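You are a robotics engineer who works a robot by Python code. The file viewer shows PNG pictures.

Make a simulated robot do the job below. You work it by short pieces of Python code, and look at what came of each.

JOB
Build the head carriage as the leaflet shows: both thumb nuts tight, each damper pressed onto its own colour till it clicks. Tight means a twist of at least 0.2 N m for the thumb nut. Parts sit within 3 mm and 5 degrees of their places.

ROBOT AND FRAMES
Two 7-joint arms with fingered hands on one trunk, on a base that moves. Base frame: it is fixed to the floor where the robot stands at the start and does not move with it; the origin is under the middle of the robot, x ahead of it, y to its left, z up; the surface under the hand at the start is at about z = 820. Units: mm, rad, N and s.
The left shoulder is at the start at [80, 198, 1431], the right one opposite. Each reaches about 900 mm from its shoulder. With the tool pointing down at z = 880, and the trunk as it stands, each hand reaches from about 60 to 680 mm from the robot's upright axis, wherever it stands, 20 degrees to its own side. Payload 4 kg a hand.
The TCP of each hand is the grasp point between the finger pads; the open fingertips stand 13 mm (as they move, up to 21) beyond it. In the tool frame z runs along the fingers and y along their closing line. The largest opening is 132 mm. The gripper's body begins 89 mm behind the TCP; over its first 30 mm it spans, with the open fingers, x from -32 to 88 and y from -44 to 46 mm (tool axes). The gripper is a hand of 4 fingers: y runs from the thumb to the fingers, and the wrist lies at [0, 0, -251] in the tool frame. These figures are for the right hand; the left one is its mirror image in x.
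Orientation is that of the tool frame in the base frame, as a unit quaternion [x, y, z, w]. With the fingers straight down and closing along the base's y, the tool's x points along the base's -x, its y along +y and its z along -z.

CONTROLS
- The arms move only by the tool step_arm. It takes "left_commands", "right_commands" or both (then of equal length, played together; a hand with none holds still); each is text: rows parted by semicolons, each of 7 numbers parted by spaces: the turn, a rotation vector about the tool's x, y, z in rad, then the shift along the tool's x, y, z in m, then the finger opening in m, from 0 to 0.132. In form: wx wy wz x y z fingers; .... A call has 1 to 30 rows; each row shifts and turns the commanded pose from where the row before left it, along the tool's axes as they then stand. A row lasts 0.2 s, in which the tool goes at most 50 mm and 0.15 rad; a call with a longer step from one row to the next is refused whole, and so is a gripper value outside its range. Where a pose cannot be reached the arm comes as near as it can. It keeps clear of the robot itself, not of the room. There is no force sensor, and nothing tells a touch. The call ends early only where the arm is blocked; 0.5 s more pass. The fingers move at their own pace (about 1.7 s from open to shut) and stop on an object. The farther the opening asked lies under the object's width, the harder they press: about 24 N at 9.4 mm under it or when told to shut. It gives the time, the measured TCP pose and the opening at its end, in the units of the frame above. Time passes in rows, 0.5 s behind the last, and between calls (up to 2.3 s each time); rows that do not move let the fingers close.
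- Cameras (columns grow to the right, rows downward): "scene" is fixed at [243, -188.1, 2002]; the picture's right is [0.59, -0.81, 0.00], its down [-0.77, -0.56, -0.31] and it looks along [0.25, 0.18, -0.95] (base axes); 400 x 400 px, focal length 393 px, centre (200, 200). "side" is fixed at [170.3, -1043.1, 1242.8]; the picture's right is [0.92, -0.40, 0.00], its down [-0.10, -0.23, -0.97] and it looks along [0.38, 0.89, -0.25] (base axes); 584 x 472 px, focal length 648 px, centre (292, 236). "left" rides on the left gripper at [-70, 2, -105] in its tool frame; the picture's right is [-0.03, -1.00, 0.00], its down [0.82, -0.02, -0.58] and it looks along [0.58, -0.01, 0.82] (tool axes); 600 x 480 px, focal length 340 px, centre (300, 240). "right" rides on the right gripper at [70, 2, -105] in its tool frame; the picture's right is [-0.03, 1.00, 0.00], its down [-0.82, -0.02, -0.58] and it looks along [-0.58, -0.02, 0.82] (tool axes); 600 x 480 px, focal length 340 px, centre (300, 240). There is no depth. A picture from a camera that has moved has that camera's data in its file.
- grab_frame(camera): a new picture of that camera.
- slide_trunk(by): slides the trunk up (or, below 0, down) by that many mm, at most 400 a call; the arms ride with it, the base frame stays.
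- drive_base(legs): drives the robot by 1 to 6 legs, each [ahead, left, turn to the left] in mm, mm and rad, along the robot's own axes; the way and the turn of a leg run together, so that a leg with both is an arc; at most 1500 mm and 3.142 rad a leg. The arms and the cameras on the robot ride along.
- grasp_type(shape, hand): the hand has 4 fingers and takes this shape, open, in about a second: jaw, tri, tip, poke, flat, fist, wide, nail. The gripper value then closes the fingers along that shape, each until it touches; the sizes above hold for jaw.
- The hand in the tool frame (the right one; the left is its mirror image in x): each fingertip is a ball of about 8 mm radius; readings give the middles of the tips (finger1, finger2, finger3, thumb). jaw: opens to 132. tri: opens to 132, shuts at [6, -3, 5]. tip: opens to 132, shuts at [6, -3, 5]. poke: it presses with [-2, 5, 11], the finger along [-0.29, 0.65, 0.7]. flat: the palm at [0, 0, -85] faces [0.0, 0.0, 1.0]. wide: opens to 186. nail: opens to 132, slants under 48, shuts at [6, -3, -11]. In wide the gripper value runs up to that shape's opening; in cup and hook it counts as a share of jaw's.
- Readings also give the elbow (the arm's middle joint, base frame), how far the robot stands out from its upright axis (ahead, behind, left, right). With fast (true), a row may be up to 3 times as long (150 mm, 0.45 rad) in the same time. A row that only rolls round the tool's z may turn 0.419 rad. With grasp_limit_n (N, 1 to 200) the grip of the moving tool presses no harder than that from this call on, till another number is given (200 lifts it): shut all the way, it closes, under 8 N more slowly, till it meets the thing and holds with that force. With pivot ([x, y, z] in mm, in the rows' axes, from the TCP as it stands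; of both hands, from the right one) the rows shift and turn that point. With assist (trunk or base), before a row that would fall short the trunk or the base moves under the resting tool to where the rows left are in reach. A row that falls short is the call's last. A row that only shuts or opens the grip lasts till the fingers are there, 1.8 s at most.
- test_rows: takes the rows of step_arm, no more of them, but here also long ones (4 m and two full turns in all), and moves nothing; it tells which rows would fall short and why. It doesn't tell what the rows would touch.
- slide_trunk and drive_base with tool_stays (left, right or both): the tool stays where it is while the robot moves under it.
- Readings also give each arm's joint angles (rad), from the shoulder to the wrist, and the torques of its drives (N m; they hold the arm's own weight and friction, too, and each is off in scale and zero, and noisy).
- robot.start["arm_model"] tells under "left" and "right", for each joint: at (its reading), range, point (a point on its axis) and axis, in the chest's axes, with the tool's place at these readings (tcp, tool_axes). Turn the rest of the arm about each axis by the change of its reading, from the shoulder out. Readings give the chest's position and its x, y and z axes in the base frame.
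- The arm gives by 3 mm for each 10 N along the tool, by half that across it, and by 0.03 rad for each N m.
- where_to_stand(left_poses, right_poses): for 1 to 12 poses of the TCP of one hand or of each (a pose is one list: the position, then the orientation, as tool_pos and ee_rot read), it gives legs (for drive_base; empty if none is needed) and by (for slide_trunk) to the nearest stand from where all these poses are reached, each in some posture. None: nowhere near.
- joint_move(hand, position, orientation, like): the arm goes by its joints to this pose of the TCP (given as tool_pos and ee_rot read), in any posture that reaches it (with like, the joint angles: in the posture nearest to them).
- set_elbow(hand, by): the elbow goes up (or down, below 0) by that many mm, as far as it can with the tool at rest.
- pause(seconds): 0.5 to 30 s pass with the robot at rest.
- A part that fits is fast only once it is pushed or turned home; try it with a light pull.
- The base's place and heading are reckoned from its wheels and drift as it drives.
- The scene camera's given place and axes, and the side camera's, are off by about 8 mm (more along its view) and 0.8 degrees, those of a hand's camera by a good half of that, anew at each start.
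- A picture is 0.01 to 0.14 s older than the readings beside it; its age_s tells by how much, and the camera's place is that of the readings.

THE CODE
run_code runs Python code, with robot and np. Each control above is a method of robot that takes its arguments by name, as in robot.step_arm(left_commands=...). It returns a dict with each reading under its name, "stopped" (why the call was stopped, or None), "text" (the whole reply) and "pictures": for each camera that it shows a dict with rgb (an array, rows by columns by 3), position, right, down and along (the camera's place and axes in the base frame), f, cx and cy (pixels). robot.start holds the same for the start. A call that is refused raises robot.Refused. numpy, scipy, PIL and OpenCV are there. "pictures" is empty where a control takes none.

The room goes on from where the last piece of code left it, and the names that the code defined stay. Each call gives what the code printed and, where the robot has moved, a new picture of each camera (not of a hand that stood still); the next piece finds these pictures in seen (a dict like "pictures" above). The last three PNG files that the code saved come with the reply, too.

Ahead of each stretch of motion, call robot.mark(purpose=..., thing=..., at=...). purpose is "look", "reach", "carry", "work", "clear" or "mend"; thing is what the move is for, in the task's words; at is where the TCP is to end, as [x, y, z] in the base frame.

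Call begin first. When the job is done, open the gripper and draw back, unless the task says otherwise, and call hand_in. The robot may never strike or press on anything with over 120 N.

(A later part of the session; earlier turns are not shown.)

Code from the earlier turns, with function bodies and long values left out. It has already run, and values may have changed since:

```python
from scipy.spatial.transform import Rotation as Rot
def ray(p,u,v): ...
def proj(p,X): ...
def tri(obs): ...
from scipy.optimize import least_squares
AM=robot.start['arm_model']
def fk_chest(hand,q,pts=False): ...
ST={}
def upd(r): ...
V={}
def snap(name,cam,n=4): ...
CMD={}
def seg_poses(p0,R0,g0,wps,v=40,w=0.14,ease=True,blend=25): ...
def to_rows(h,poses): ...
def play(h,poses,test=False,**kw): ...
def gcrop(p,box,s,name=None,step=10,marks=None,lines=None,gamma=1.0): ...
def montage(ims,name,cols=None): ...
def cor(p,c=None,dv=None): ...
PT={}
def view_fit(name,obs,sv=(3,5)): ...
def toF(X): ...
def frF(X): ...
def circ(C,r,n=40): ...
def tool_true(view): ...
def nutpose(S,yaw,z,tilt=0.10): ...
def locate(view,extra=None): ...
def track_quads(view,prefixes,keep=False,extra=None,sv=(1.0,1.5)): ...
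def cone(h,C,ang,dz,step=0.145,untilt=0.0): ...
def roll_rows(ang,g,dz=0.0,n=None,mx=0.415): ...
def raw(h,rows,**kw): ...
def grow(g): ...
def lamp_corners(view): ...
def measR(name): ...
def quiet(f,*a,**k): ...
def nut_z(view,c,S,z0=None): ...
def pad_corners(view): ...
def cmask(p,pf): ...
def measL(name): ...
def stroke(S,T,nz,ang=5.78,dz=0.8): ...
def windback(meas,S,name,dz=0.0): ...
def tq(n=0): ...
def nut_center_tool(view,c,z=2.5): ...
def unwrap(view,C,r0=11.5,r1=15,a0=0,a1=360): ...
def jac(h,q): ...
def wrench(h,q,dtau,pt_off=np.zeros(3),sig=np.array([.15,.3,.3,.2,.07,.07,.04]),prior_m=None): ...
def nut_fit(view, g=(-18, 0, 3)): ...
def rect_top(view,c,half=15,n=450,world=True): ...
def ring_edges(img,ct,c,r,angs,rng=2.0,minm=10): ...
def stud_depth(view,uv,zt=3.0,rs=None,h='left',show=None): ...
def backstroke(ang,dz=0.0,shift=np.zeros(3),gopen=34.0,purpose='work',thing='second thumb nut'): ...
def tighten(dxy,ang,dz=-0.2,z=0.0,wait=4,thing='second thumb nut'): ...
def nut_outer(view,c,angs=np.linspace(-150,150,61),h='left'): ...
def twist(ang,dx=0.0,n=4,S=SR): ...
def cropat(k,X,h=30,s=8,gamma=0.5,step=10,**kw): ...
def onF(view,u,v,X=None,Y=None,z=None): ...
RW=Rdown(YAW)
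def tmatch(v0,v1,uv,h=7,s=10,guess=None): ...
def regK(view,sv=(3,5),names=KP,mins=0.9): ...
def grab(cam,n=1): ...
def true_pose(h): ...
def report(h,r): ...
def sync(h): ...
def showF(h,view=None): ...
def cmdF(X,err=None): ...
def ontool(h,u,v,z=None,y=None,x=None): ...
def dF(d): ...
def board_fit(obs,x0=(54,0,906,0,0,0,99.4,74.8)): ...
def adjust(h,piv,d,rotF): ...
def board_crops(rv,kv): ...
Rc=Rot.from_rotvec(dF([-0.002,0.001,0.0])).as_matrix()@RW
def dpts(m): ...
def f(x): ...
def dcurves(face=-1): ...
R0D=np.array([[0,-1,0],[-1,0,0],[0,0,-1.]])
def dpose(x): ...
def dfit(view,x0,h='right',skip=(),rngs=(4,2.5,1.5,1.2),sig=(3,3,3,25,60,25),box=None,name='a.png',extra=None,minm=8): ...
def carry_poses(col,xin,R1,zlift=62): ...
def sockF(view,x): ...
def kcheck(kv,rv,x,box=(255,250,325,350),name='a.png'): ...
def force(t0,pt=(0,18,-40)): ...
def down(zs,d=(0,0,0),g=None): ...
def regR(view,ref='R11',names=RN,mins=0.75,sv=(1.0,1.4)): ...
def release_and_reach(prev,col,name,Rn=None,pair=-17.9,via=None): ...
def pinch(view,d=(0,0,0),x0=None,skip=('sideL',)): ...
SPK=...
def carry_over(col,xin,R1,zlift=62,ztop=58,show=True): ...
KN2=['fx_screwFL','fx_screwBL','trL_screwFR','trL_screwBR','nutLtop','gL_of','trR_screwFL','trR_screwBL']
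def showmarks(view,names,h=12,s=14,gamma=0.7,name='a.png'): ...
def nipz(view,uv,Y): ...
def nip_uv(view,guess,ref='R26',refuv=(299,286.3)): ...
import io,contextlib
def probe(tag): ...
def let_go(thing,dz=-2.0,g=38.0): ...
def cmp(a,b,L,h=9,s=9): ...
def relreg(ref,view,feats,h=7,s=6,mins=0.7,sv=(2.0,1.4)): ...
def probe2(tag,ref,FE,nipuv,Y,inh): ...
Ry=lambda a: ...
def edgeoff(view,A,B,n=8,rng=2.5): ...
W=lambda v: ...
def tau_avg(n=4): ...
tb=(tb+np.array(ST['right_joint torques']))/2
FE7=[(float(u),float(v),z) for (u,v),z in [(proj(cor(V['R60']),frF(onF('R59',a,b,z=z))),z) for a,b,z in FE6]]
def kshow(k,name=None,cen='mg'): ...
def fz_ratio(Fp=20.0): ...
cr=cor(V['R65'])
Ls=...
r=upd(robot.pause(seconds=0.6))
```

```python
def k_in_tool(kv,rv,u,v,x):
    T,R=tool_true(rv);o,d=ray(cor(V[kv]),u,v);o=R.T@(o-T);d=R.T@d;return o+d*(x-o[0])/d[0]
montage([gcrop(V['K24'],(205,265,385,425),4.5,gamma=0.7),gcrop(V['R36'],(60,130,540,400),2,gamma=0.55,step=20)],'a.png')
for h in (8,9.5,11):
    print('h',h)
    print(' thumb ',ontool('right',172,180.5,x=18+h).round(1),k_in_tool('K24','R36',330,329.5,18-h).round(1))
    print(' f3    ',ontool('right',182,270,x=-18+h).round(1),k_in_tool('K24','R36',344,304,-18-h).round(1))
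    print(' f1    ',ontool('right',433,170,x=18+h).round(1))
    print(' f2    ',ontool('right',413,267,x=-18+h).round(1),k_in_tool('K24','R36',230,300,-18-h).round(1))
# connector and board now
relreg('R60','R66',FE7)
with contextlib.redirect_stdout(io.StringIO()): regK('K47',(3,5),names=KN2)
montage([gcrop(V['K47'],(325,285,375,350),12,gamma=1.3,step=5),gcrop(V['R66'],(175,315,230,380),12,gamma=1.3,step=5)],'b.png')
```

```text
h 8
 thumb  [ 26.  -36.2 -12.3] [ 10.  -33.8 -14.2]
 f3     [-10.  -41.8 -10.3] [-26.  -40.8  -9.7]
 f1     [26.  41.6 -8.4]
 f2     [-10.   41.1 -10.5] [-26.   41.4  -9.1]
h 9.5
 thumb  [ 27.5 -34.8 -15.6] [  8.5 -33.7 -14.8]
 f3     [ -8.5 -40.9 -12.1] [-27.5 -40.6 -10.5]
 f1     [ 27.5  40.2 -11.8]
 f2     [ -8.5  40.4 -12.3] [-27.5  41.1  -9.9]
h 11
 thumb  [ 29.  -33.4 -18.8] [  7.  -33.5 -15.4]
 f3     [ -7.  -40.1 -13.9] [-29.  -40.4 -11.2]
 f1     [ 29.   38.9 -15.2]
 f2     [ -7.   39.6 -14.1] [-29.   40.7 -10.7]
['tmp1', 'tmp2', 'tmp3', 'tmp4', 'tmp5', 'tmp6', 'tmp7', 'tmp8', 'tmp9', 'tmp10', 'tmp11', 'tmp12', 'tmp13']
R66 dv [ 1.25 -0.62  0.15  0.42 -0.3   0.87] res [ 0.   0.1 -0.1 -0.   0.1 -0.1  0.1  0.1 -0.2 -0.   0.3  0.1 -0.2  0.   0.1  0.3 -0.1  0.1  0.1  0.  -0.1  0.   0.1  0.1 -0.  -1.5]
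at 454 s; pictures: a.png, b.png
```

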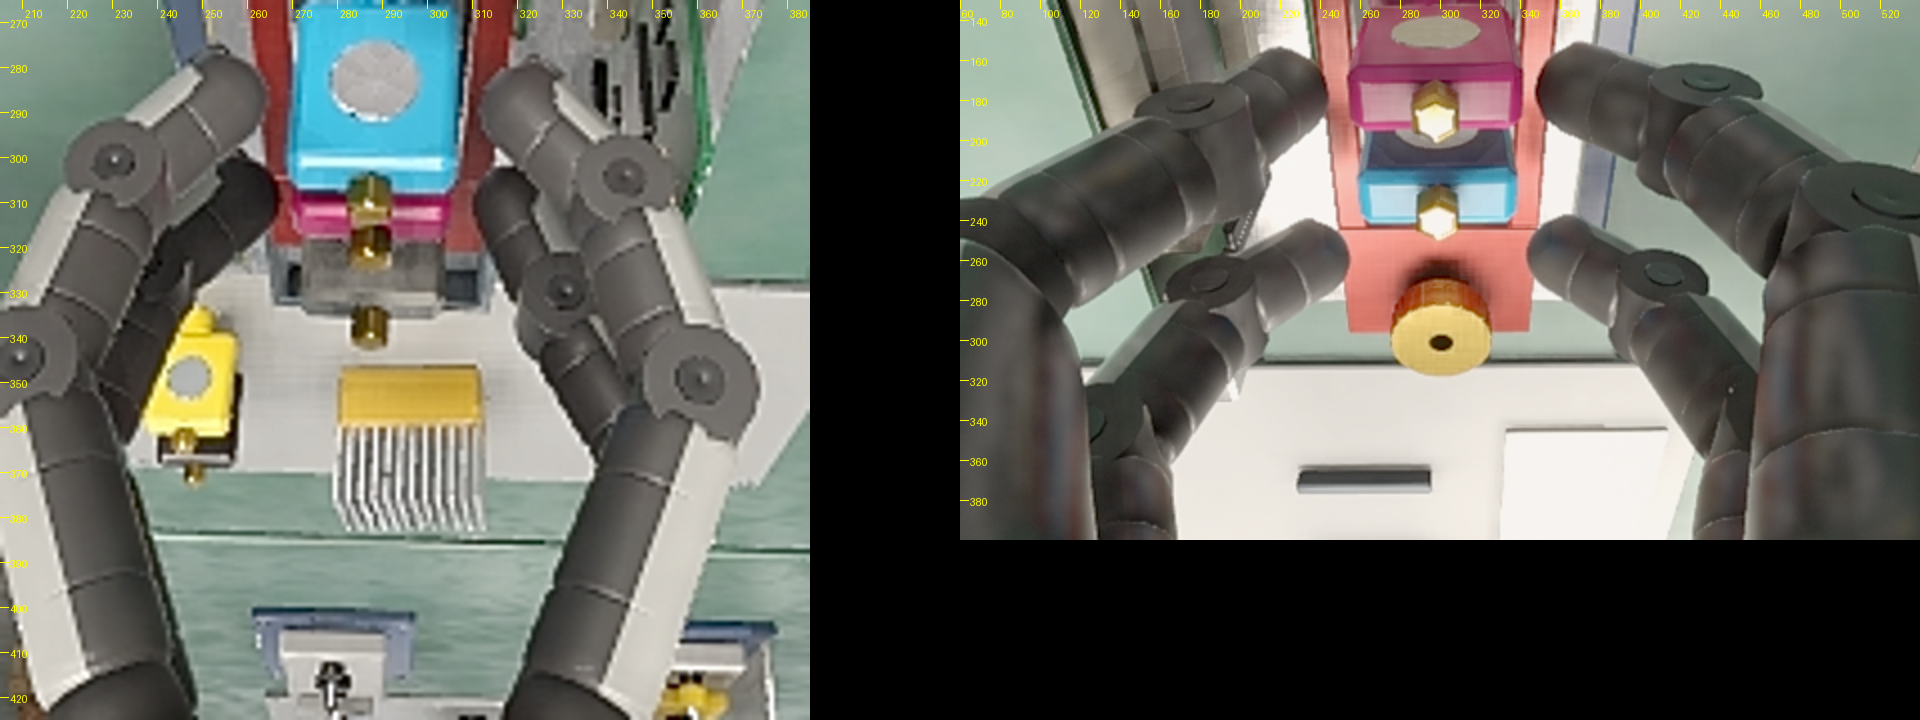

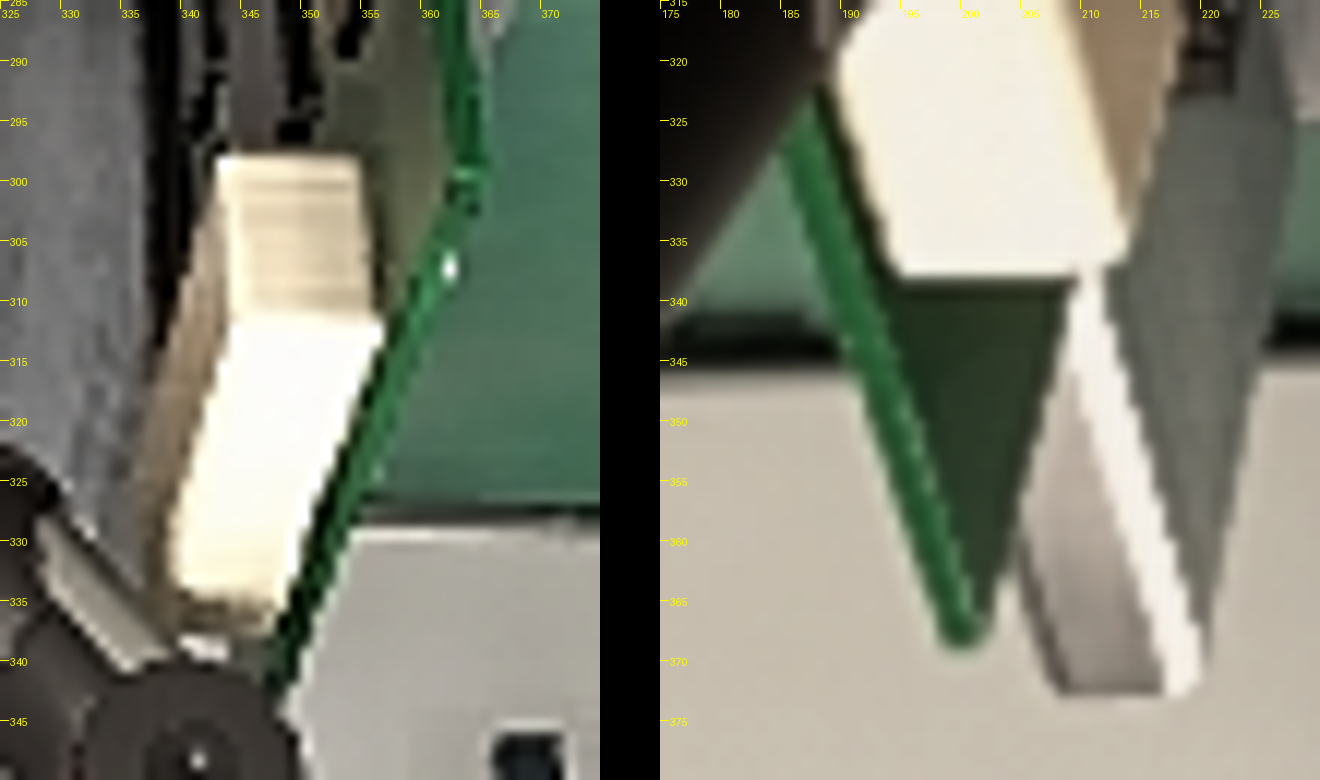

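```python
ck=cor(V['K47']);cr=cor(V['R66'])
for nm,a,b in [('conn top front L',(344.2,311.2),(214,337.3)),('conn top rear L',(356.7,312),(194.5,338.2)),('board top L',(363.6,300.5),(200,368.7))]:
    X,res=tri([(ck,*a),(cr,*b)]);print(nm,toF(X).round(1),res)
print({k:toF(PT[k]).round(1) for k in PT if k[0]=='g' or k.startswith('lp')})
# capsule model of the right hand in the tool frame
def fingers(yn,yf):
    """yn,yf: tip half-spans of the near and far pair -> capsules (a,b,r)"""
    C={}
    for nm,x,s,y,kn,mid in [('thumb',18,-1,yn,(8.7,19.8),(21,46)),('f1',18,1,yn,(15,15.5),(30,42)),('f3',-18,-1,yf,(15,15.5),(30,42)),('f2',-18,1,yf,(15,15.5),(30,42))]:
        t=np.array([x,s*y,5.2]);k=t+[0,s*kn[0],-kn[1]];m=t+[0,s*mid[0],-mid[1]]
        C[nm]=[(t,k,8.0),(k,m,9.0),(k-[4,0,0],k+[4,0,0],8.5)]
    return C
def boxd(P,lo,hi): return np.linalg.norm(np.maximum(0,np.maximum(np.array(lo)-P,P-np.array(hi))),axis=1)
def clear(T,R,yn,yf,obst):
    out={}
    for nm,caps in fingers(yn,yf).items():
        for on,(lo,hi) in obst.items():
            d=min(boxd(np.array([toF(T+R@q) for q in np.linspace(a,b,12)]),lo,hi).min()-r for a,b,r in caps)
            if d<5: out[nm+'/'+on]=round(float(d),1)
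    return out
def obst(xc=46):
    o={'conn':((xc,-26,917),(56,26,929.2)),'board':((xc+9,-47,856),(xc+11,47,931.5))}
    for k in SPK:
        Y=SPK[k][1];o[k+'_body']=((-14.6,Y-4,889),(15.1,Y+4,921.6));o[k+'_top']=((-12.7,Y-5,889),(13.1,Y+5,923.5));o[k+'_nip']=((-4,Y-4.3,923),(4.5,Y+4.3,930.3))
    return o
for k,yn,yf,xc in [('R36',25.8,25.8,44),('R44',24.8,24.8,44),('R64',24.7,20.8,47)]:
    print(k,clear(*tool_true(k),yn,yf,obst(xc)))
for th in (30,33,36,40):
    Rt=Rot.from_rotvec(dF([np.radians(th),0,0])).as_matrix()@RW
    for zt,yn,yf,X in [(919.8,25.3,25.3,0.8),(917.8,19.7,4.5,1.0),(918.8,25.3,25.3,0.8)]:
        T=frF([X,0,zt])-Rt@np.array([18,0,5.0]);print(th,zt,yn,'TCP',toF(T).round(1),'idle',toF(T+Rt@[-18,0,5]).round(1),{k:v for k,v in clear(T,Rt,yn,yf,obst(46)).items() if 'mg' not in k})
```

```text
conn top front L [ 44.7  26.6 930.1] [array([0.3, 0.1]), array([ 0.5, -0.2])]
conn top rear L [ 54.3  26.5 930.4] [array([0.2, 0.1]), array([ 0.4, -0.1])]
board top L [ 55.5  49.1 932.1] [array([0.2, 0.1]), array([ 0.4, -0.1])]
{'lp_BL': array([  32.6, -119.8,  869.4]), 'lp_FL': array([ -32. , -119.8,  869.8]), 'gL_of': array([ 50.2,  54.2, 896.6]), 'gL_or': array([ 58.9,  54.3, 897.1]), 'gL_if': array([ 50.1,  45.5, 896.8]), 'gL_ir': array([ 59.1,  45.4, 896.8]), 'gR_of': array([ 49.9, -53.9, 897.2]), 'gR_or': array([ 58.7, -53.9, 897.2]), 'gR_if': array([ 50.1, -45. , 896.2]), 'gR_ir': array([ 58.6, -45.2, 897. ])}
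R36 {'thumb/conn': 3.6, 'thumb/mg_body': 3.6, 'f1/mg_body': 2.3, 'f1/mg_top': 4.2, 'f3/conn': 0.9, 'f3/board': 2.3, 'f3/bk_body': 3.4, 'f2/bk_body': 2.5, 'f2/bk_top': 4.4}
R44 {'thumb/conn': 3.4, 'thumb/cy_body': 3.6, 'f1/cy_body': 0.3, 'f1/cy_top': 2.2, 'f3/board': 4.3}
R64 {'f3/conn': 3.0, 'f3/ye_body': -3.6, 'f3/ye_top': -1.6, 'f2/ye_body': -0.6, 'f2/ye_top': 1.3}
30 919.8 25.3 TCP [  0.8  13.1 933.1] idle [  0.8  31.2 937.8] {'thumb/conn': 4.0}
30 917.8 19.7 TCP [  1.   13.1 931.1] idle [  1.   31.2 935.8] {'f3/bk_top': 4.6, 'f3/bk_nip': -1.2, 'f3/cy_nip': 1.0, 'f2/bk_top': 4.6, 'f2/bk_nip': -1.3, 'f2/cy_nip': 0.9}
30 918.8 25.3 TCP [  0.8  13.1 932.1] idle [  0.8  31.2 936.8] {'thumb/conn': 3.6}
33 919.8 25.3 TCP [  0.8  12.4 933.8] idle [  0.8  30.2 939.4] {'thumb/conn': 3.7}
33 917.8 19.7 TCP [  1.   12.4 931.8] idle [  1.   30.2 937.4] {'f3/bk_nip': 0.7, 'f3/cy_nip': 1.3, 'f2/bk_nip': 0.6, 'f2/cy_nip': 1.3}
33 918.8 25.3 TCP [  0.8  12.4 932.8] idle [  0.8  30.2 938.4] {'thumb/conn': 3.3}
36 919.8 25.3 TCP [  0.8  11.6 934.4] idle [  0.8  29.1 941. ] {'thumb/conn': 3.4}
36 917.8 19.7 TCP [  1.   11.6 932.4] idle [  1.   29.1 939. ] {'f3/bk_nip': 2.6, 'f3/cy_nip': 2.0, 'f2/bk_nip': 2.5, 'f2/cy_nip': 1.9}
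36 918.8 25.3 TCP [  0.8  11.6 933.4] idle [  0.8  29.1 940. ] {'thumb/conn': 3.1}
40 919.8 25.3 TCP [  0.8  10.6 935.2] idle [  0.8  27.6 942.9] {'thumb/conn': 3.1}
40 917.8 19.7 TCP [  1.   10.6 933.2] idle [  1.   27.6 940.9] {'f3/cy_nip': 3.1, 'f2/cy_nip': 3.1}
40 918.8 25.3 TCP [  0.8  10.6 934.2] idle [  0.8  27.6 941.9] {'thumb/conn': 2.9}
at 454 s; pictures: none, as the robot has not moved
```

```python
def obst2(xc=44.7):
    o=obst(xc);o['conn']=((xc,-26.6,917),(55,26.6,930.2));o['board']=((54.7,-49,856),(56.3,49,932));return o
print('R44 metric',clear(*tool_true('R44'),24.8,24.8,obst2(43.0)))
NP=np.array([18.0,0,5.0])
def Rtilt(th,roll=0.0): return Rot.from_rotvec(dF([0,roll,0])).as_matrix()@Rot.from_rotvec(dF([np.radians(th),0,0])).as_matrix()@Rc
errH=np.array([-3.5,2.1,1.4])
def npose(N,th,roll):
    Rt=Rtilt(th,roll);return frF(np.array(N)-errH)-Rt@NP,Rt
p,R,g=CMD['right']
w=[npose([1.0,-52,941],6,0.0),npose([0.7,-22,942],24,-0.03),npose([0.7,-1,938],38,-0.04),npose([0.7,0,929],38,-0.04)]
ps=seg_poses(p,R,g,[(w[0][0],w[0][1],35.0,10),(w[1][0],w[1][1],35.0,20),(w[2][0],w[2][1],35.0,20),(w[3][0],w[3][1],35.0,7)],20,0.13)
for q in ps:
    T=q[0]+dF(errH);print('near',toF(T+q[1]@NP).round(1),'far',toF(T+q[1]@[-18,0,5]).round(1),clear(T,q[1],25.6,25.6,obst2()))
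pe,Re=npose([0.7,0,919.6],38,-0.04);print('end',clear(pe+dF(errH),Re,25,25,obst2()))
pe2,_=npose([0.7,0,918.3],38,-0.04);print('release',clear(pe2+dF(errH),Re,25,25,obst2()))
pe2,_=npose([0.7,0,917.3],38,-0.04);print('press',clear(pe2+dF(errH),Re,19.7,4.5,obst2()))
play('right',ps+[(pe,Re,34.0)],test=True)
```

```text
R44 metric {'thumb/conn': 2.0, 'thumb/cy_body': 3.6, 'f1/cy_body': 0.3, 'f1/cy_top': 2.2}
near [  1.4 -56.5 933.2] far [  1.5 -20.5 934.4] {}
near [  1.1 -51.6 938.8] far [  1.1 -15.7 942.1] {}
near [  0.9 -42.6 941.2] far [  0.8  -7.3 948.5] {}
near [  0.8 -31.2 941.6] far [  0.5   2.9 953. ] {}
near [  0.7 -20.2 941.2] far [  0.2  12.4 956.5] {}
near [  0.7  -9.8 939.5] far [  0.   20.7 958.7] {}
near [  0.7  -2.3 936. ] far [ -0.2  26.2 958.1] {}
near [  0.7  -0.2 931.1] far [ -0.2  28.2 953.2] {}
near [  0.7  -0.  929. ] far [ -0.2  28.4 951.1] {'f1/mg_body': 4.0, 'f1/mg_top': 4.9}
end {'thumb/conn': 2.9, 'thumb/mg_body': 2.6, 'thumb/mg_top': 4.6, 'f1/mg_body': 1.7, 'f1/mg_top': 3.6}
release {'thumb/conn': 2.6, 'thumb/mg_body': 2.6, 'thumb/mg_top': 4.6, 'f1/mg_body': 1.7, 'f1/mg_top': 3.6}
press {'thumb/mg_body': -2.7, 'thumb/mg_top': -0.7, 'f1/mg_body': -3.6, 'f1/mg_top': -1.7, 'f3/bk_nip': 3.4, 'f3/cy_nip': 2.1, 'f2/bk_nip': 3.2, 'f2/cy_nip': 1.8}
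right hand would fall short: row 6, 7, 10 (row 6: joint 5 at its end (1 is at the shoulder); short by 7.0 mm and 0.105 rad; another posture of the arm reaches the last pose; with assist the robot looks for a place from which the rows are in reach)
right fingertips at the last pose, as now bent (base frame): [[622.0, 72.0, 919.0], [624.0, 100.0, 941.0], [678.0, 94.0, 942.0], [672.0, 65.0, 921.0]]
10 rows
at 454 s; pictures: scene, side
```

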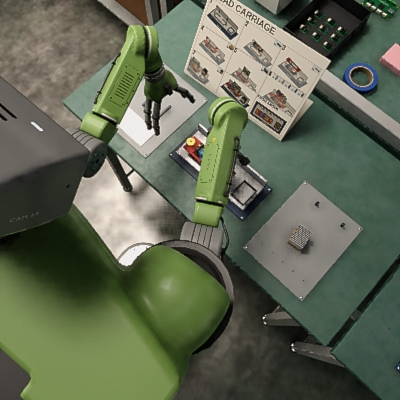

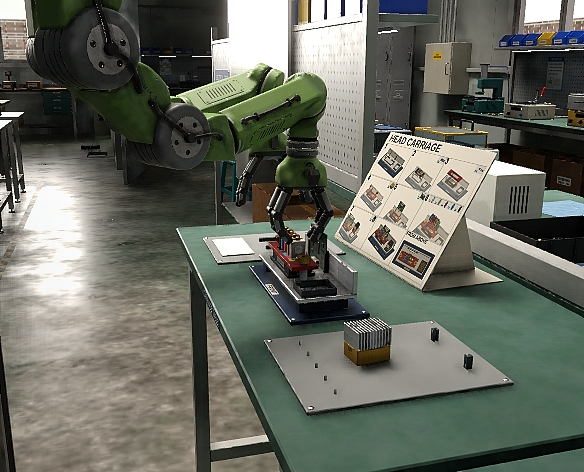

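```python
def ik_fix(pos,Rm,chest,q0,j,val):
    lo,hi=np.array(AM['right']['range']).T;p=np.array(pos)-chest
    def f(q):
        T,O=fk_chest('right',q);return np.r_[T-p,300*Rot.from_matrix(O@Rm.T).as_rotvec(),300*(q[j]-val),0.05*(q-q0)]
    s=least_squares(f,np.clip(q0,lo+0.011,hi-0.011),bounds=(lo+0.01,hi-0.01));return s.x,np.linalg.norm(s.fun[:6])
q0=np.array(ST['right_joint angles']);ch=np.array(ST['chest position'])
T,O=fk_chest('right',q0);print(T+ch,ST['right_tool_pos'])
for th in (33,38):
  pe,Re=npose([0.7,0,919.6],th,-0.04)
  for dz in (-60,0,60,120):
    print('tilt',th,'trunk',dz)
    for v in (-0.3,0.1,0.5,0.9,1.3):
        q,e=ik_fix(pe,Re,ch+[0,0,dz],q0,2,v);_,_,pts=fk_chest('right',q,True)
        print('   ',q.round(2),'err %.1f'%e,'elbow',(pts[3]+ch+[0,0,dz]).round(0))
```

```text
[643.51  34.03 937.59] [643.8, 29.3, 936.7]
tilt 33 trunk -60
    [-0.27  0.34 -0.3   1.99  2.85  2.2  -0.23] err 13.9 elbow [ 346. -125. 1049.]
    [-0.27  0.14  0.1   1.79  2.85  2.19 -0.23] err 15.5 elbow [ 345. -125. 1052.]
    [-0.28 -0.05  0.49  1.55  2.85  2.15 -0.22] err 22.9 elbow [ 342. -125. 1069.]
    [-0.3  -0.23  0.88  1.27  2.85  2.08 -0.19] err 35.7 elbow [ 338. -124. 1098.]
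    [-0.33 -0.39  1.27  0.96  2.85  1.97 -0.15] err 53.3 elbow [ 332. -123. 1138.]
tilt 33 trunk 0
    [-0.31  0.32 -0.3   1.88  2.85  2.06 -0.19] err 39.1 elbow [ 338. -124. 1107.]
    [-0.31  0.13  0.09  1.68  2.85  2.05 -0.18] err 40.8 elbow [ 338. -124. 1110.]
    [-0.32 -0.06  0.49  1.44  2.85  2.01 -0.16] err 48.1 elbow [ 336. -123. 1127.]
    [-0.35 -0.24  0.87  1.16  2.85  1.93 -0.13] err 60.7 elbow [ 333. -122. 1156.]
    [-0.38 -0.4   1.26  0.85  2.85  1.81 -0.06] err 78.0 elbow [ 328. -120. 1195.]
tilt 33 trunk 60
    [-0.35  0.31 -0.3   1.76  2.85  1.91 -0.11] err 64.7 elbow [ 334. -121. 1166.]
    [-0.36  0.12  0.09  1.56  2.85  1.89 -0.11] err 66.2 elbow [ 334. -121. 1169.]
    [-0.37 -0.07  0.48  1.32  2.85  1.84 -0.08] err 73.4 elbow [ 332. -120. 1186.]
    [-0.4  -0.24  0.86  1.04  2.85  1.75 -0.02] err 85.7 elbow [ 330. -118. 1214.]
    [-0.45 -0.4   1.24  0.72  2.85  1.59  0.08] err 102.3 elbow [ 325. -116. 1254.]
tilt 33 trunk 120
    [-0.41  0.31 -0.3   1.62  2.85  1.72 -0.  ] err 90.0 elbow [ 332. -116. 1225.]
    [-0.41  0.12  0.09  1.42  2.85  1.7   0.  ] err 91.5 elbow [ 331. -116. 1229.]
    [-0.43 -0.07  0.47  1.17  2.85  1.64  0.05] err 98.4 elbow [ 330. -115. 1245.]
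    [-0.47 -0.24  0.86  0.89  2.85  1.52  0.14] err 109.9 elbow [ 327. -113. 1274.]
    [-0.53 -0.39  1.24  0.52  2.85  1.29  0.31] err 125.2 elbow [ 322. -109. 1313.]
tilt 38 trunk -60
    [-0.25  0.35 -0.3   2.02  2.85  2.25 -0.27] err 36.6 elbow [ 347. -127. 1049.]
    [-0.25  0.15  0.1   1.81  2.85  2.25 -0.26] err 38.2 elbow [ 346. -127. 1052.]
    [-0.26 -0.04  0.49  1.58  2.85  2.21 -0.25] err 45.4 elbow [ 343. -127. 1069.]
    [-0.28 -0.23  0.87  1.31  2.85  2.14 -0.23] err 58.0 elbow [ 338. -126. 1097.]
    [-0.31 -0.4   1.26  1.01  2.85  2.03 -0.18] err 75.4 elbow [ 331. -125. 1136.]
tilt 38 trunk 0
    [-0.29  0.32 -0.3   1.91  2.85  2.12 -0.22] err 61.9 elbow [ 339. -126. 1106.]
    [-0.29  0.13  0.09  1.71  2.85  2.11 -0.22] err 63.5 elbow [ 338. -126. 1110.]
    [-0.3  -0.06  0.48  1.48  2.85  2.06 -0.2 ] err 70.7 elbow [ 336. -125. 1126.]
    [-0.33 -0.24  0.86  1.21  2.85  1.98 -0.16] err 83.2 elbow [ 332. -124. 1154.]
    [-0.36 -0.41  1.24  0.91  2.85  1.86 -0.09] err 100.2 elbow [ 325. -123. 1193.]
tilt 38 trunk 60
    [-0.33  0.31 -0.3   1.8   2.85  1.96 -0.15] err 87.6 elbow [ 333. -123. 1165.]
    [-0.34  0.11  0.09  1.6   2.85  1.95 -0.14] err 89.2 elbow [ 333. -123. 1169.]
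    [-0.35 -0.07  0.47  1.36  2.85  1.89 -0.11] err 96.2 elbow [ 330. -122. 1185.]
    [-0.38 -0.25  0.85  1.09  2.85  1.8  -0.05] err 108.3 elbow [ 326. -121. 1212.]
    [-0.44 -0.42  1.23  0.79  2.85  1.63  0.07] err 124.6 elbow [ 319. -119. 1250.]
tilt 38 trunk 120
    [-0.4   0.3  -0.3   1.67  2.85  1.76 -0.03] err 113.1 elbow [ 328. -119. 1224.]
    [-0.4   0.11  0.09  1.47  2.85  1.74 -0.02] err 114.6 elbow [ 328. -119. 1228.]
    [-0.42 -0.08  0.47  1.23  2.85  1.68  0.03] err 121.3 elbow [ 325. -118. 1243.]
    [-0.47 -0.26  0.85  0.95  2.85  1.54  0.14] err 132.5 elbow [ 320. -116. 1271.]
    [-0.55 -0.44  1.24  0.59  2.85  1.26  0.36] err 147.0 elbow [ 311. -114. 1309.]
at 454 s; pictures: none, as the robot has not moved
```

```python
def ik_fix(h,pos,Rm,chest,q0,j,val):
    lo,hi=np.array(AM[h]['range']).T;p=np.array(pos)-chest
    def f(q):
        T,O=fk_chest(h,q);return np.r_[T-p,300*Rot.from_matrix(O@Rm.T).as_rotvec(),300*(q[j]-val),0.05*(q-q0)]
    s=least_squares(f,np.clip(q0,lo+0.011,hi-0.011),bounds=(lo+0.01,hi-0.01));return s.x,np.linalg.norm(s.fun[:6])
for th in (33,36):
  pe,Re=npose([0.7,0,919.6],th,-0.04)
  for dz in (-100,-140,-180):
    for v in (0.1,0.5):
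        q,e=ik_fix('right',pe,Re,ch+[0,0,dz],q0,2,v);_,_,pts=fk_chest('right',q,True)
        print('right tilt',th,'trunk',dz,q.round(2),'err %.1f'%e,'elbow',(pts[3]+ch+[0,0,dz]).round(0))
ql=np.array(ST['left_joint angles']);print('left q',ql,ST['left_elbow'])
for th in (25,30,33,36,38):
    Rl=Rot.from_rotvec(dF([0,-0.04,0])).as_matrix()@Rot.from_rotvec(dF([-np.radians(th),0,0])).as_matrix()@RW
    pl=frF([0.7,0,919.6])-Rl@np.array([-18,0,5])
    for dz in (0,-60):
        q,e=ik_fix('left',pl,Rl,ch+[0,0,dz],ql,2,ql[2]);_,_,pts=fk_chest('left',q,True)
        print('left tilt',th,'trunk',dz,q.round(2),'err %.1f'%e,'elbow',(pts[3]+ch+[0,0,dz]).round(0))
for th in (18,22,26):
    pe,Re=npose([0.7,0,919.6],th,-0.04);q,e=ik_fix('right',pe,Re,ch,q0,2,0.3);print('right now',th,q.round(2),round(e,1))
```

```text
right tilt 33 trunk -100 [-0.25  0.17  0.1   1.85  2.85  2.29 -0.25] err 0.0 elbow [ 353. -125. 1015.]
right tilt 33 trunk -100 [-0.26 -0.03  0.5   1.61  2.85  2.24 -0.24] err 6.4 elbow [ 349. -125. 1031.]
right tilt 33 trunk -140 [-0.25  0.22  0.1   1.92  2.73  2.48 -0.33] err 0.0 elbow [ 370. -121.  981.]
right tilt 33 trunk -140 [-0.25  0.01  0.5   1.67  2.79  2.39 -0.29] err 0.0 elbow [ 362. -123.  996.]
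right tilt 33 trunk -180 [-0.25  0.29  0.1   1.97  2.55  2.73 -0.46] err 0.0 elbow [ 391. -115.  951.]
right tilt 33 trunk -180 [-0.25  0.08  0.5   1.72  2.64  2.6  -0.39] err 0.0 elbow [ 381. -118.  965.]
right tilt 36 trunk -100 [-0.24  0.17  0.1   1.87  2.85  2.31 -0.27] err 12.6 elbow [ 353. -127. 1015.]
right tilt 36 trunk -100 [-0.25 -0.03  0.49  1.63  2.85  2.27 -0.26] err 19.9 elbow [ 349. -127. 1031.]
right tilt 36 trunk -140 [-0.22  0.2   0.1   1.92  2.83  2.42 -0.29] err 0.0 elbow [ 365. -126.  979.]
right tilt 36 trunk -140 [-0.23 -0.    0.5   1.68  2.85  2.36 -0.28] err 3.7 elbow [ 358. -127.  995.]
right tilt 36 trunk -180 [-0.22  0.27  0.1   1.98  2.69  2.63 -0.39] err 0.0 elbow [ 385. -121.  948.]
right tilt 36 trunk -180 [-0.22  0.06  0.5   1.73  2.76  2.53 -0.34] err 0.0 elbow [ 375. -123.  962.]
left q [ 0.16  0.02  0.64  1.2   2.47  2.5  -1.17] [381.1, 260.4, 1155.4]
left tilt 25 trunk 0 [-0.21 -0.1   0.64  1.23  2.85  2.08 -0.56] err 6.0 elbow [ 346.  222. 1139.]
left tilt 25 trunk -60 [-0.2  -0.08  0.64  1.38  2.73  2.33 -0.65] err 0.0 elbow [ 354.  222. 1082.]
left tilt 30 trunk 0 [-0.18 -0.09  0.63  1.25  2.85  2.16 -0.63] err 25.3 elbow [ 350.  225. 1139.]
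left tilt 30 trunk -60 [-0.15 -0.09  0.64  1.36  2.84  2.3  -0.66] err 0.0 elbow [ 352.  227. 1081.]
left tilt 33 trunk 0 [-0.15 -0.08  0.63  1.25  2.85  2.21 -0.67] err 36.5 elbow [ 353.  227. 1140.]
left tilt 33 trunk -60 [-0.13 -0.08  0.64  1.36  2.85  2.33 -0.69] err 9.4 elbow [ 355.  229. 1081.]
left tilt 36 trunk 0 [-0.13 -0.07  0.62  1.25  2.85  2.27 -0.72] err 47.3 elbow [ 356.  230. 1141.]
left tilt 36 trunk -60 [-0.11 -0.07  0.63  1.36  2.85  2.38 -0.74] err 20.2 elbow [ 358.  231. 1082.]
left tilt 38 trunk 0 [-0.11 -0.06  0.62  1.24  2.85  2.3  -0.76] err 54.2 elbow [ 358.  231. 1141.]
left tilt 38 trunk -60 [-0.09 -0.06  0.63  1.35  2.85  2.42 -0.77] err 27.2 elbow [ 360.  233. 1083.]
right now 18 [-0.4   0.08  0.3   1.46  2.73  2.01 -0.11] 0.0
right now 22 [-0.36  0.05  0.3   1.48  2.82  1.97 -0.12] 0.0
right now 26 [-0.34  0.04  0.3   1.51  2.85  1.97 -0.14] 11.8
at 454 s; pictures: none, as the robot has not moved
```

```python
for th in (18,20,22):
    for zt,yn,yf in [(920.0,25.0,25.0),(918.5,25,25),(917.6,19.7,18.5)]:
        pe,Re=npose([0.7,0,zt],th,-0.04);T=pe+dF(errH)
        print(th,zt,'idle',toF(T+Re@[-18,0,5]).round(1),{k:v for k,v in clear(T,Re,yn,yf,obst2()).items() if 'mg' not in k})
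p,R,g=CMD['right'];TH=20.5
w=[npose([1.0,-52,939],4,0.0),npose([0.7,-24,940],14,-0.03),npose([0.7,-1,936],TH,-0.04),npose([0.7,0,929],TH,-0.04)]
ps=seg_poses(p,R,g,[(w[0][0],w[0][1],35.0,10),(w[1][0],w[1][1],35.0,20),(w[2][0],w[2][1],35.0,20),(w[3][0],w[3][1],35.0,7)],20,0.13)
for q in ps:
    T=q[0]+dF(errH);print('near',toF(T+q[1]@NP).round(1),'far',toF(T+q[1]@[-18,0,5]).round(1),clear(T,q[1],25.6,25.6,obst2()))
pe,Re=npose([0.7,0,910],TH,-0.04)
play('right',ps+[(pe,Re,34.0)],test=True)
```

```text
18 920.0 idle [  0.3  34.3 931. ] {}
18 918.5 idle [  0.3  34.3 929.5] {'thumb/conn': 4.6, 'f2/bk_body': 4.3, 'f2/bk_top': 5.0}
18 917.6 idle [  0.3  34.3 928.6] {'f3/bk_body': 0.5, 'f3/bk_top': 0.0, 'f3/cy_top': 4.4, 'f2/bk_body': -0.7, 'f2/bk_top': -1.0, 'f2/cy_body': 4.7, 'f2/cy_top': 3.7}
20 920.0 idle [  0.2  33.9 932.2] {}
20 918.5 idle [  0.2  33.9 930.7] {'thumb/conn': 4.4}
20 917.6 idle [  0.2  33.9 929.8] {'f3/bk_body': 1.6, 'f3/bk_top': 0.9, 'f3/cy_top': 4.7, 'f2/bk_body': 0.4, 'f2/bk_top': -0.2, 'f2/cy_body': 5.0, 'f2/cy_top': 3.9}
22 920.0 idle [  0.2  33.4 933.4] {'thumb/conn': 5.0}
22 918.5 idle [  0.2  33.4 931.9] {'thumb/conn': 4.2}
22 917.6 idle [  0.2  33.4 931. ] {'f3/bk_body': 2.8, 'f3/bk_top': 1.9, 'f2/bk_body': 1.5, 'f2/bk_top': 0.8, 'f2/cy_top': 4.2}
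near [  1.4 -56.4 932.9] far [  1.4 -20.4 933.8] {}
near [  1.1 -49.3 937.5] far [  1.1 -13.4 939.9] {}
near [  0.8 -35.9 939.4] far [  0.7  -0.4 945.4] {}
near [  0.7 -18.8 938.5] far [  0.4  15.9 948. ] {}
near [  0.7  -5.5 935. ] far [  0.2  28.3 947.5] {}
near [  0.7  -0.3 930.9] far [  0.2  33.5 943.4] {}
near [  0.7  -0.  929. ] far [  0.2  33.7 941.5] {'f1/mg_body': 4.0, 'f1/mg_top': 4.9}
every row is in reach
right fingertips at the last pose, as now bent (base frame): [[622.0, 72.0, 909.0], [625.0, 105.0, 922.0], [679.0, 99.0, 923.0], [672.0, 66.0, 911.0]]
8 rows
at 454 s; pictures: scene, side
```

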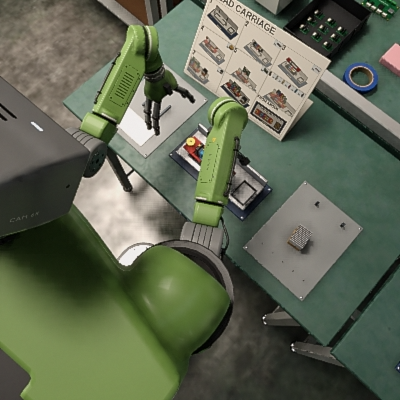

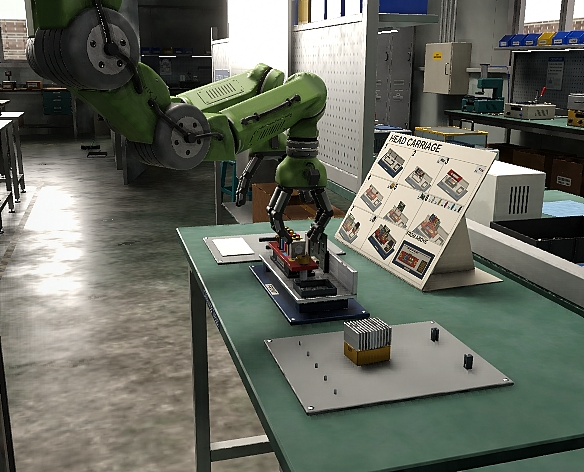

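```python
TH=21.5;RO=-0.02
w=[npose([1.0,-52,939],4,0.0),npose([0.7,-24,940],14.5,-0.015),npose([0.7,-1,936],TH,RO),npose([0.7,0,928],TH,RO)]
ps=seg_poses(p,R,g,[(w[0][0],w[0][1],35.0,10),(w[1][0],w[1][1],35.0,20),(w[2][0],w[2][1],35.0,20),(w[3][0],w[3][1],35.0,7)],20,0.13)
pe,Re=npose([0.7,0,911],TH,RO)
t=robot.test_rows(right_commands=';'.join(to_rows('right',ps+[(pe,Re,34.0)])))['text'];print(t)
if 'every row is in reach' in t:
    robot.mark(purpose='mend',thing='magenta damper',at=[float(x) for x in npose([0.7,0,920.3],TH,RO)[0]+dF(errH)])
    play('right',ps)
    snap('R67','right');snap('K48','left');showF('right','R67');print(ST['right_fingertips'])
    cr=cor(V['R67']);Ls=[]
    for k in SPK: Ls+=[proj(cr,frF([0.25,SPK[k][1],880+(1.3 if k=='mg' else 0)])+P@(RW@R0D).T) for n,P in dcurves(-1).items() if n[:2] in('tf','to','tn')]
    gcrop(V['R67'],(215,20,385,290),4.5,'a.png',gamma=0.8,lines=Ls,marks=proj(cr,np.array([frF([0.2,SPK[n][1],930.2]) for n in SPK]+[PT['nutLtop']])))
    gcrop(V['K48'],(220,230,380,380),6,'b.png',gamma=0.8)
```

```text
every row is in reach
right fingertips at the last pose, as now bent (base frame): [[622.0, 71.0, 911.0], [625.0, 105.0, 924.0], [680.0, 98.0, 924.0], [672.0, 65.0, 912.0]]
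right t 455.9 F [  0.9  14.  938.9] errF [-3.1  1.2  1.1] roterr(mrad) [-1.6  1.7  0.7] grip 34.4 stopped None
   q [-0.375, 0.028, 0.407, 1.407, 2.793, 2.009, -0.124] tau [-0.87, 12.72, 16.96, 7.23, 0.44, 0.23, -0.2] elbow [346.8, -117.6, 1129.8] chest [171.4, 43.4, 1432.1]
right TCP F [  0.17  15.33 938.95] errF [-3.81  2.49  1.13] rot vs RW (F axes, mrad) [372.5 -17.    4.9]
[[18.3, 24.6, 5.1], [-18.1, 26.1, 4.6], [-18.0, -25.2, 5.0], [17.6, -24.7, 5.7]]
at 456 s; pictures: scene, right, side, a.png, b.png
```

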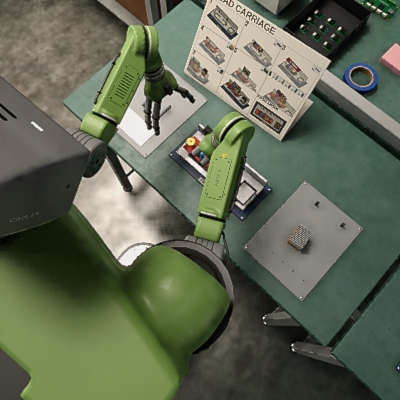

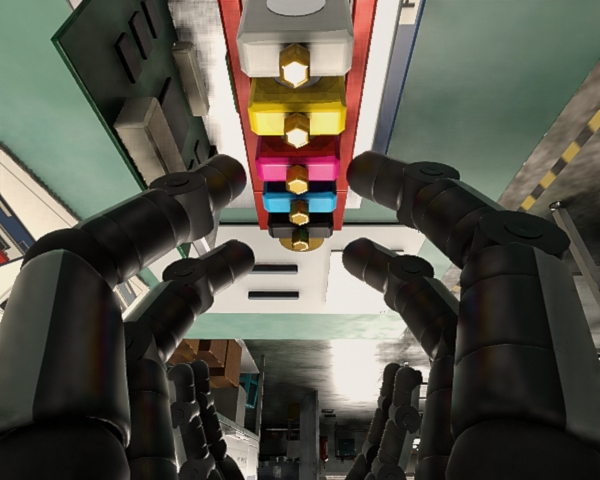

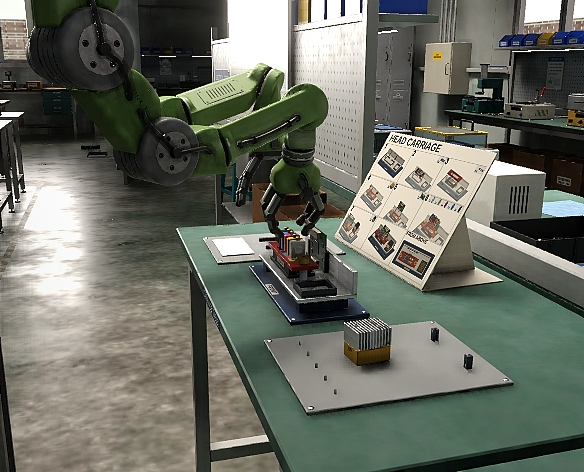

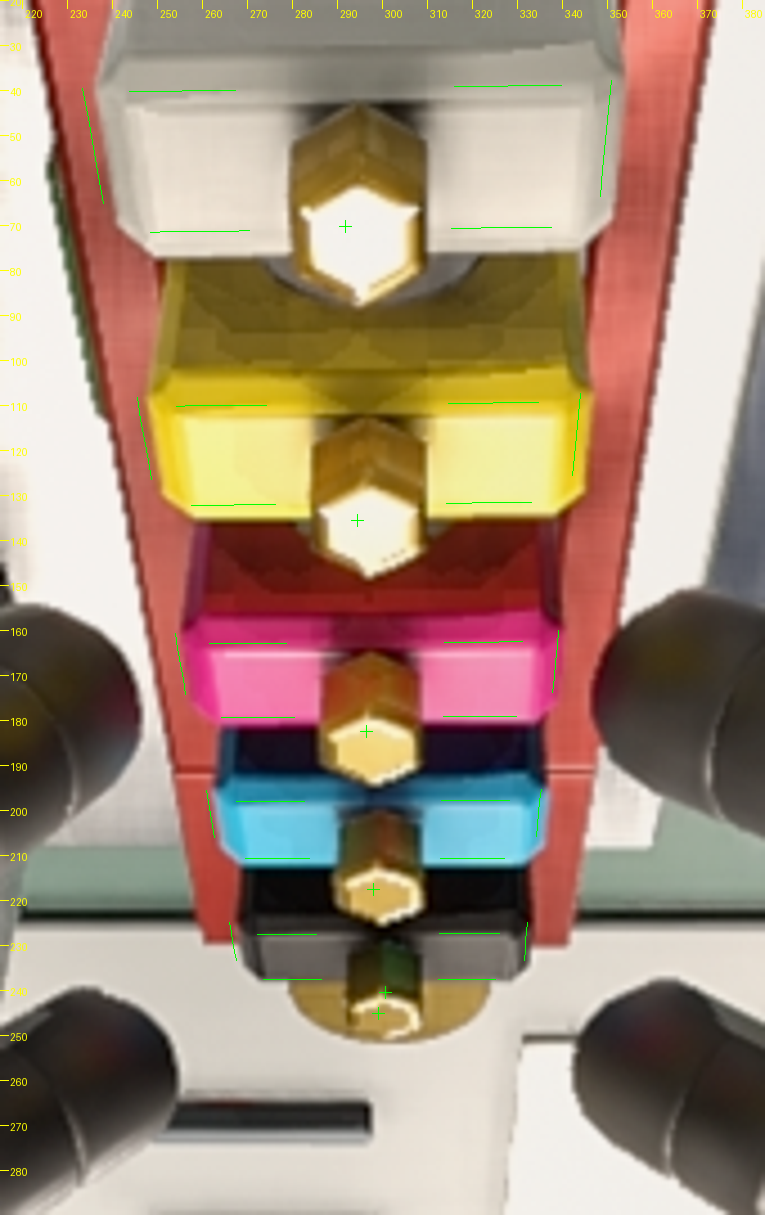

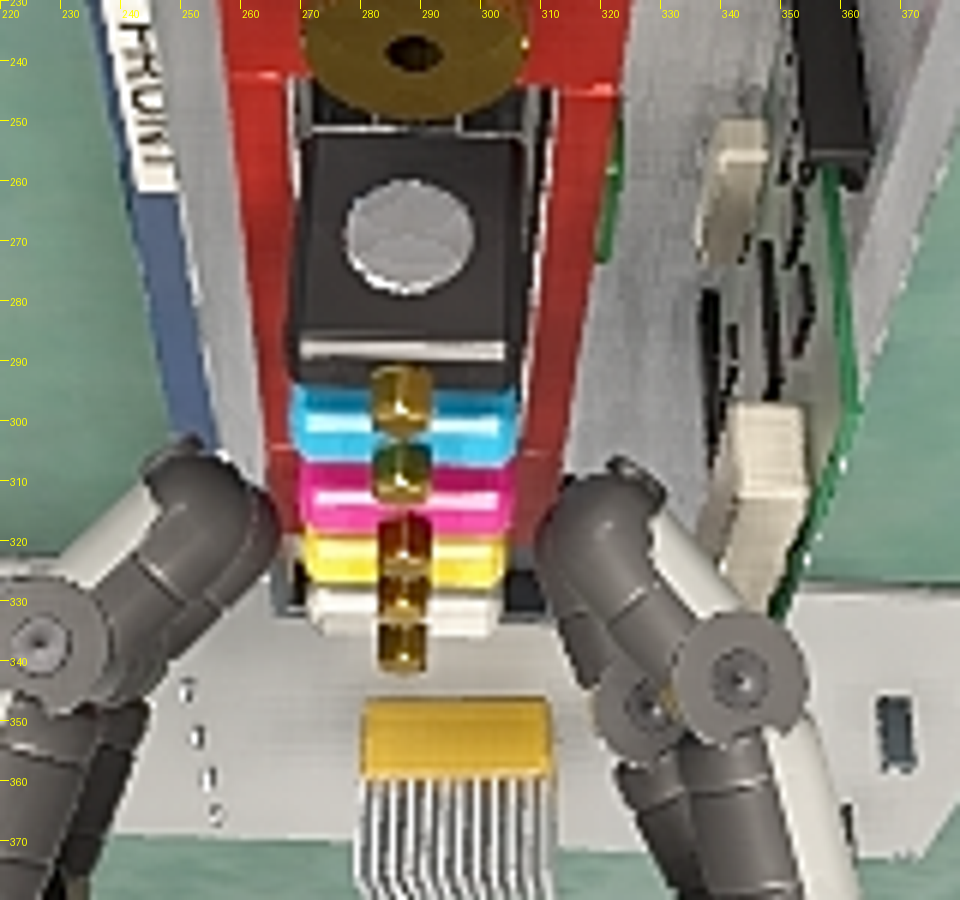

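```python
PT['nip_ye']=frF([0.18,-19.92,930.2]);PT['nip_bk']=frF([0.3,39.72,930.2])
V['R67']['dv']=view_fit('R67',{'nip_wh':(294.7,72.2),'nip_ye':(297.0,137.6),'nip_cy':(299.4,218.8),'nip_bk':(300.2,245.3)},sv=(2,1.4))
T,R=showF('right','R67');N=toF(T+R@NP);print('near pair',N, 'magenta nipple',onF('R67',298.1,186.2,Y=-0.03))
d=np.array([0.9,0,920.3])-N;print(d)
p,Rq,g=CMD['right']
play('right',[(p+dF([d[0],d[1],d[2]*0.3]),Rq,35.0),(p+dF([d[0],d[1],d[2]*0.75]),Rq,35.0),(p+dF(d),Rq,35.0)])
snap('R68','right');snap('K49','left')
FE8=[(294.7,70,930.2),(297,136,930.2),(299.4,217,930.2),(300.2,244,930.2),(245,40,923.5),(346,38,923.5),(252,110,923.5),(343,108,923.5),(57,39,932),(120,100,930),(275,294.5,832),(296,268,832),(179,45,872),(405,12,833)]
relreg('R67','R68',FE8);T,R=showF('right','R68');print('near pair',toF(T+R@NP));print(ST['right_fingertips'])
tb=np.array(ST['right_joint torques'])
gcrop(V['R68'],(170,90,430,310),4.5,'a.png',gamma=0.8)
```

```text
R67 dv [ 0.57 -0.56 -0.07  0.12 -0.04  0.03] res [ 0.1  0.2 -0.2 -0.4 -0.  -0.2  0.1  0.5]
right TCP F [  0.81  14.85 938.89] errF [-3.17  2.01  1.07] rot vs RW (F axes, mrad) [372.6 -17.    5. ]
near pair [  1.03  -0.09 927.68] magenta nipple [  0.26  -0.03 931.38]
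[-0.13  0.09 -7.38]
right t 456.7 F [  0.4  15.6 931.6] errF [-3.5  2.6  1.2] roterr(mrad) [-1.6  1.7  0.7] grip 34.4 stopped None
   q [-0.375, 0.033, 0.391, 1.393, 2.81, 1.977, -0.115] tau [0.02, 12.24, 16.67, 6.79, 0.48, 0.18, -0.23] elbow [348.1, -118.1, 1128.0] chest [171.3, 43.4, 1432.1]
['tmp0', 'tmp1', 'tmp2', 'tmp3', 'tmp4', 'tmp5', 'tmp6', 'tmp7', 'tmp8', 'tmp9', 'tmp10', 'tmp11', 'tmp12', 'tmp13']
R68 dv [-0.36  0.12  0.1  -0.74 -1.74 -0.04] res [ 0.2  0.1  0.   0.1 -0.  -0.1 -0.3 -0.2  0.1 -0.3  0.2 -0.2  0.1 -0.1  0.   0.   0.3  0.2 -0.9  1.7  4.2 -0.2 -0.2  0.2 -0.4 -0.7 -0.7  0.2]
right TCP F [  0.71  15.3  930.74] errF [-3.14  2.37  0.3 ] rot vs RW (F axes, mrad) [373.5 -16.1   5.4]
near pair [  0.93   0.37 919.52]
[[18.3, 24.6, 5.1], [-18.1, 26.1, 4.6], [-18.0, -25.2, 5.0], [17.6, -24.7, 5.7]]
at 457 s; pictures: scene, right, side, a.png
```

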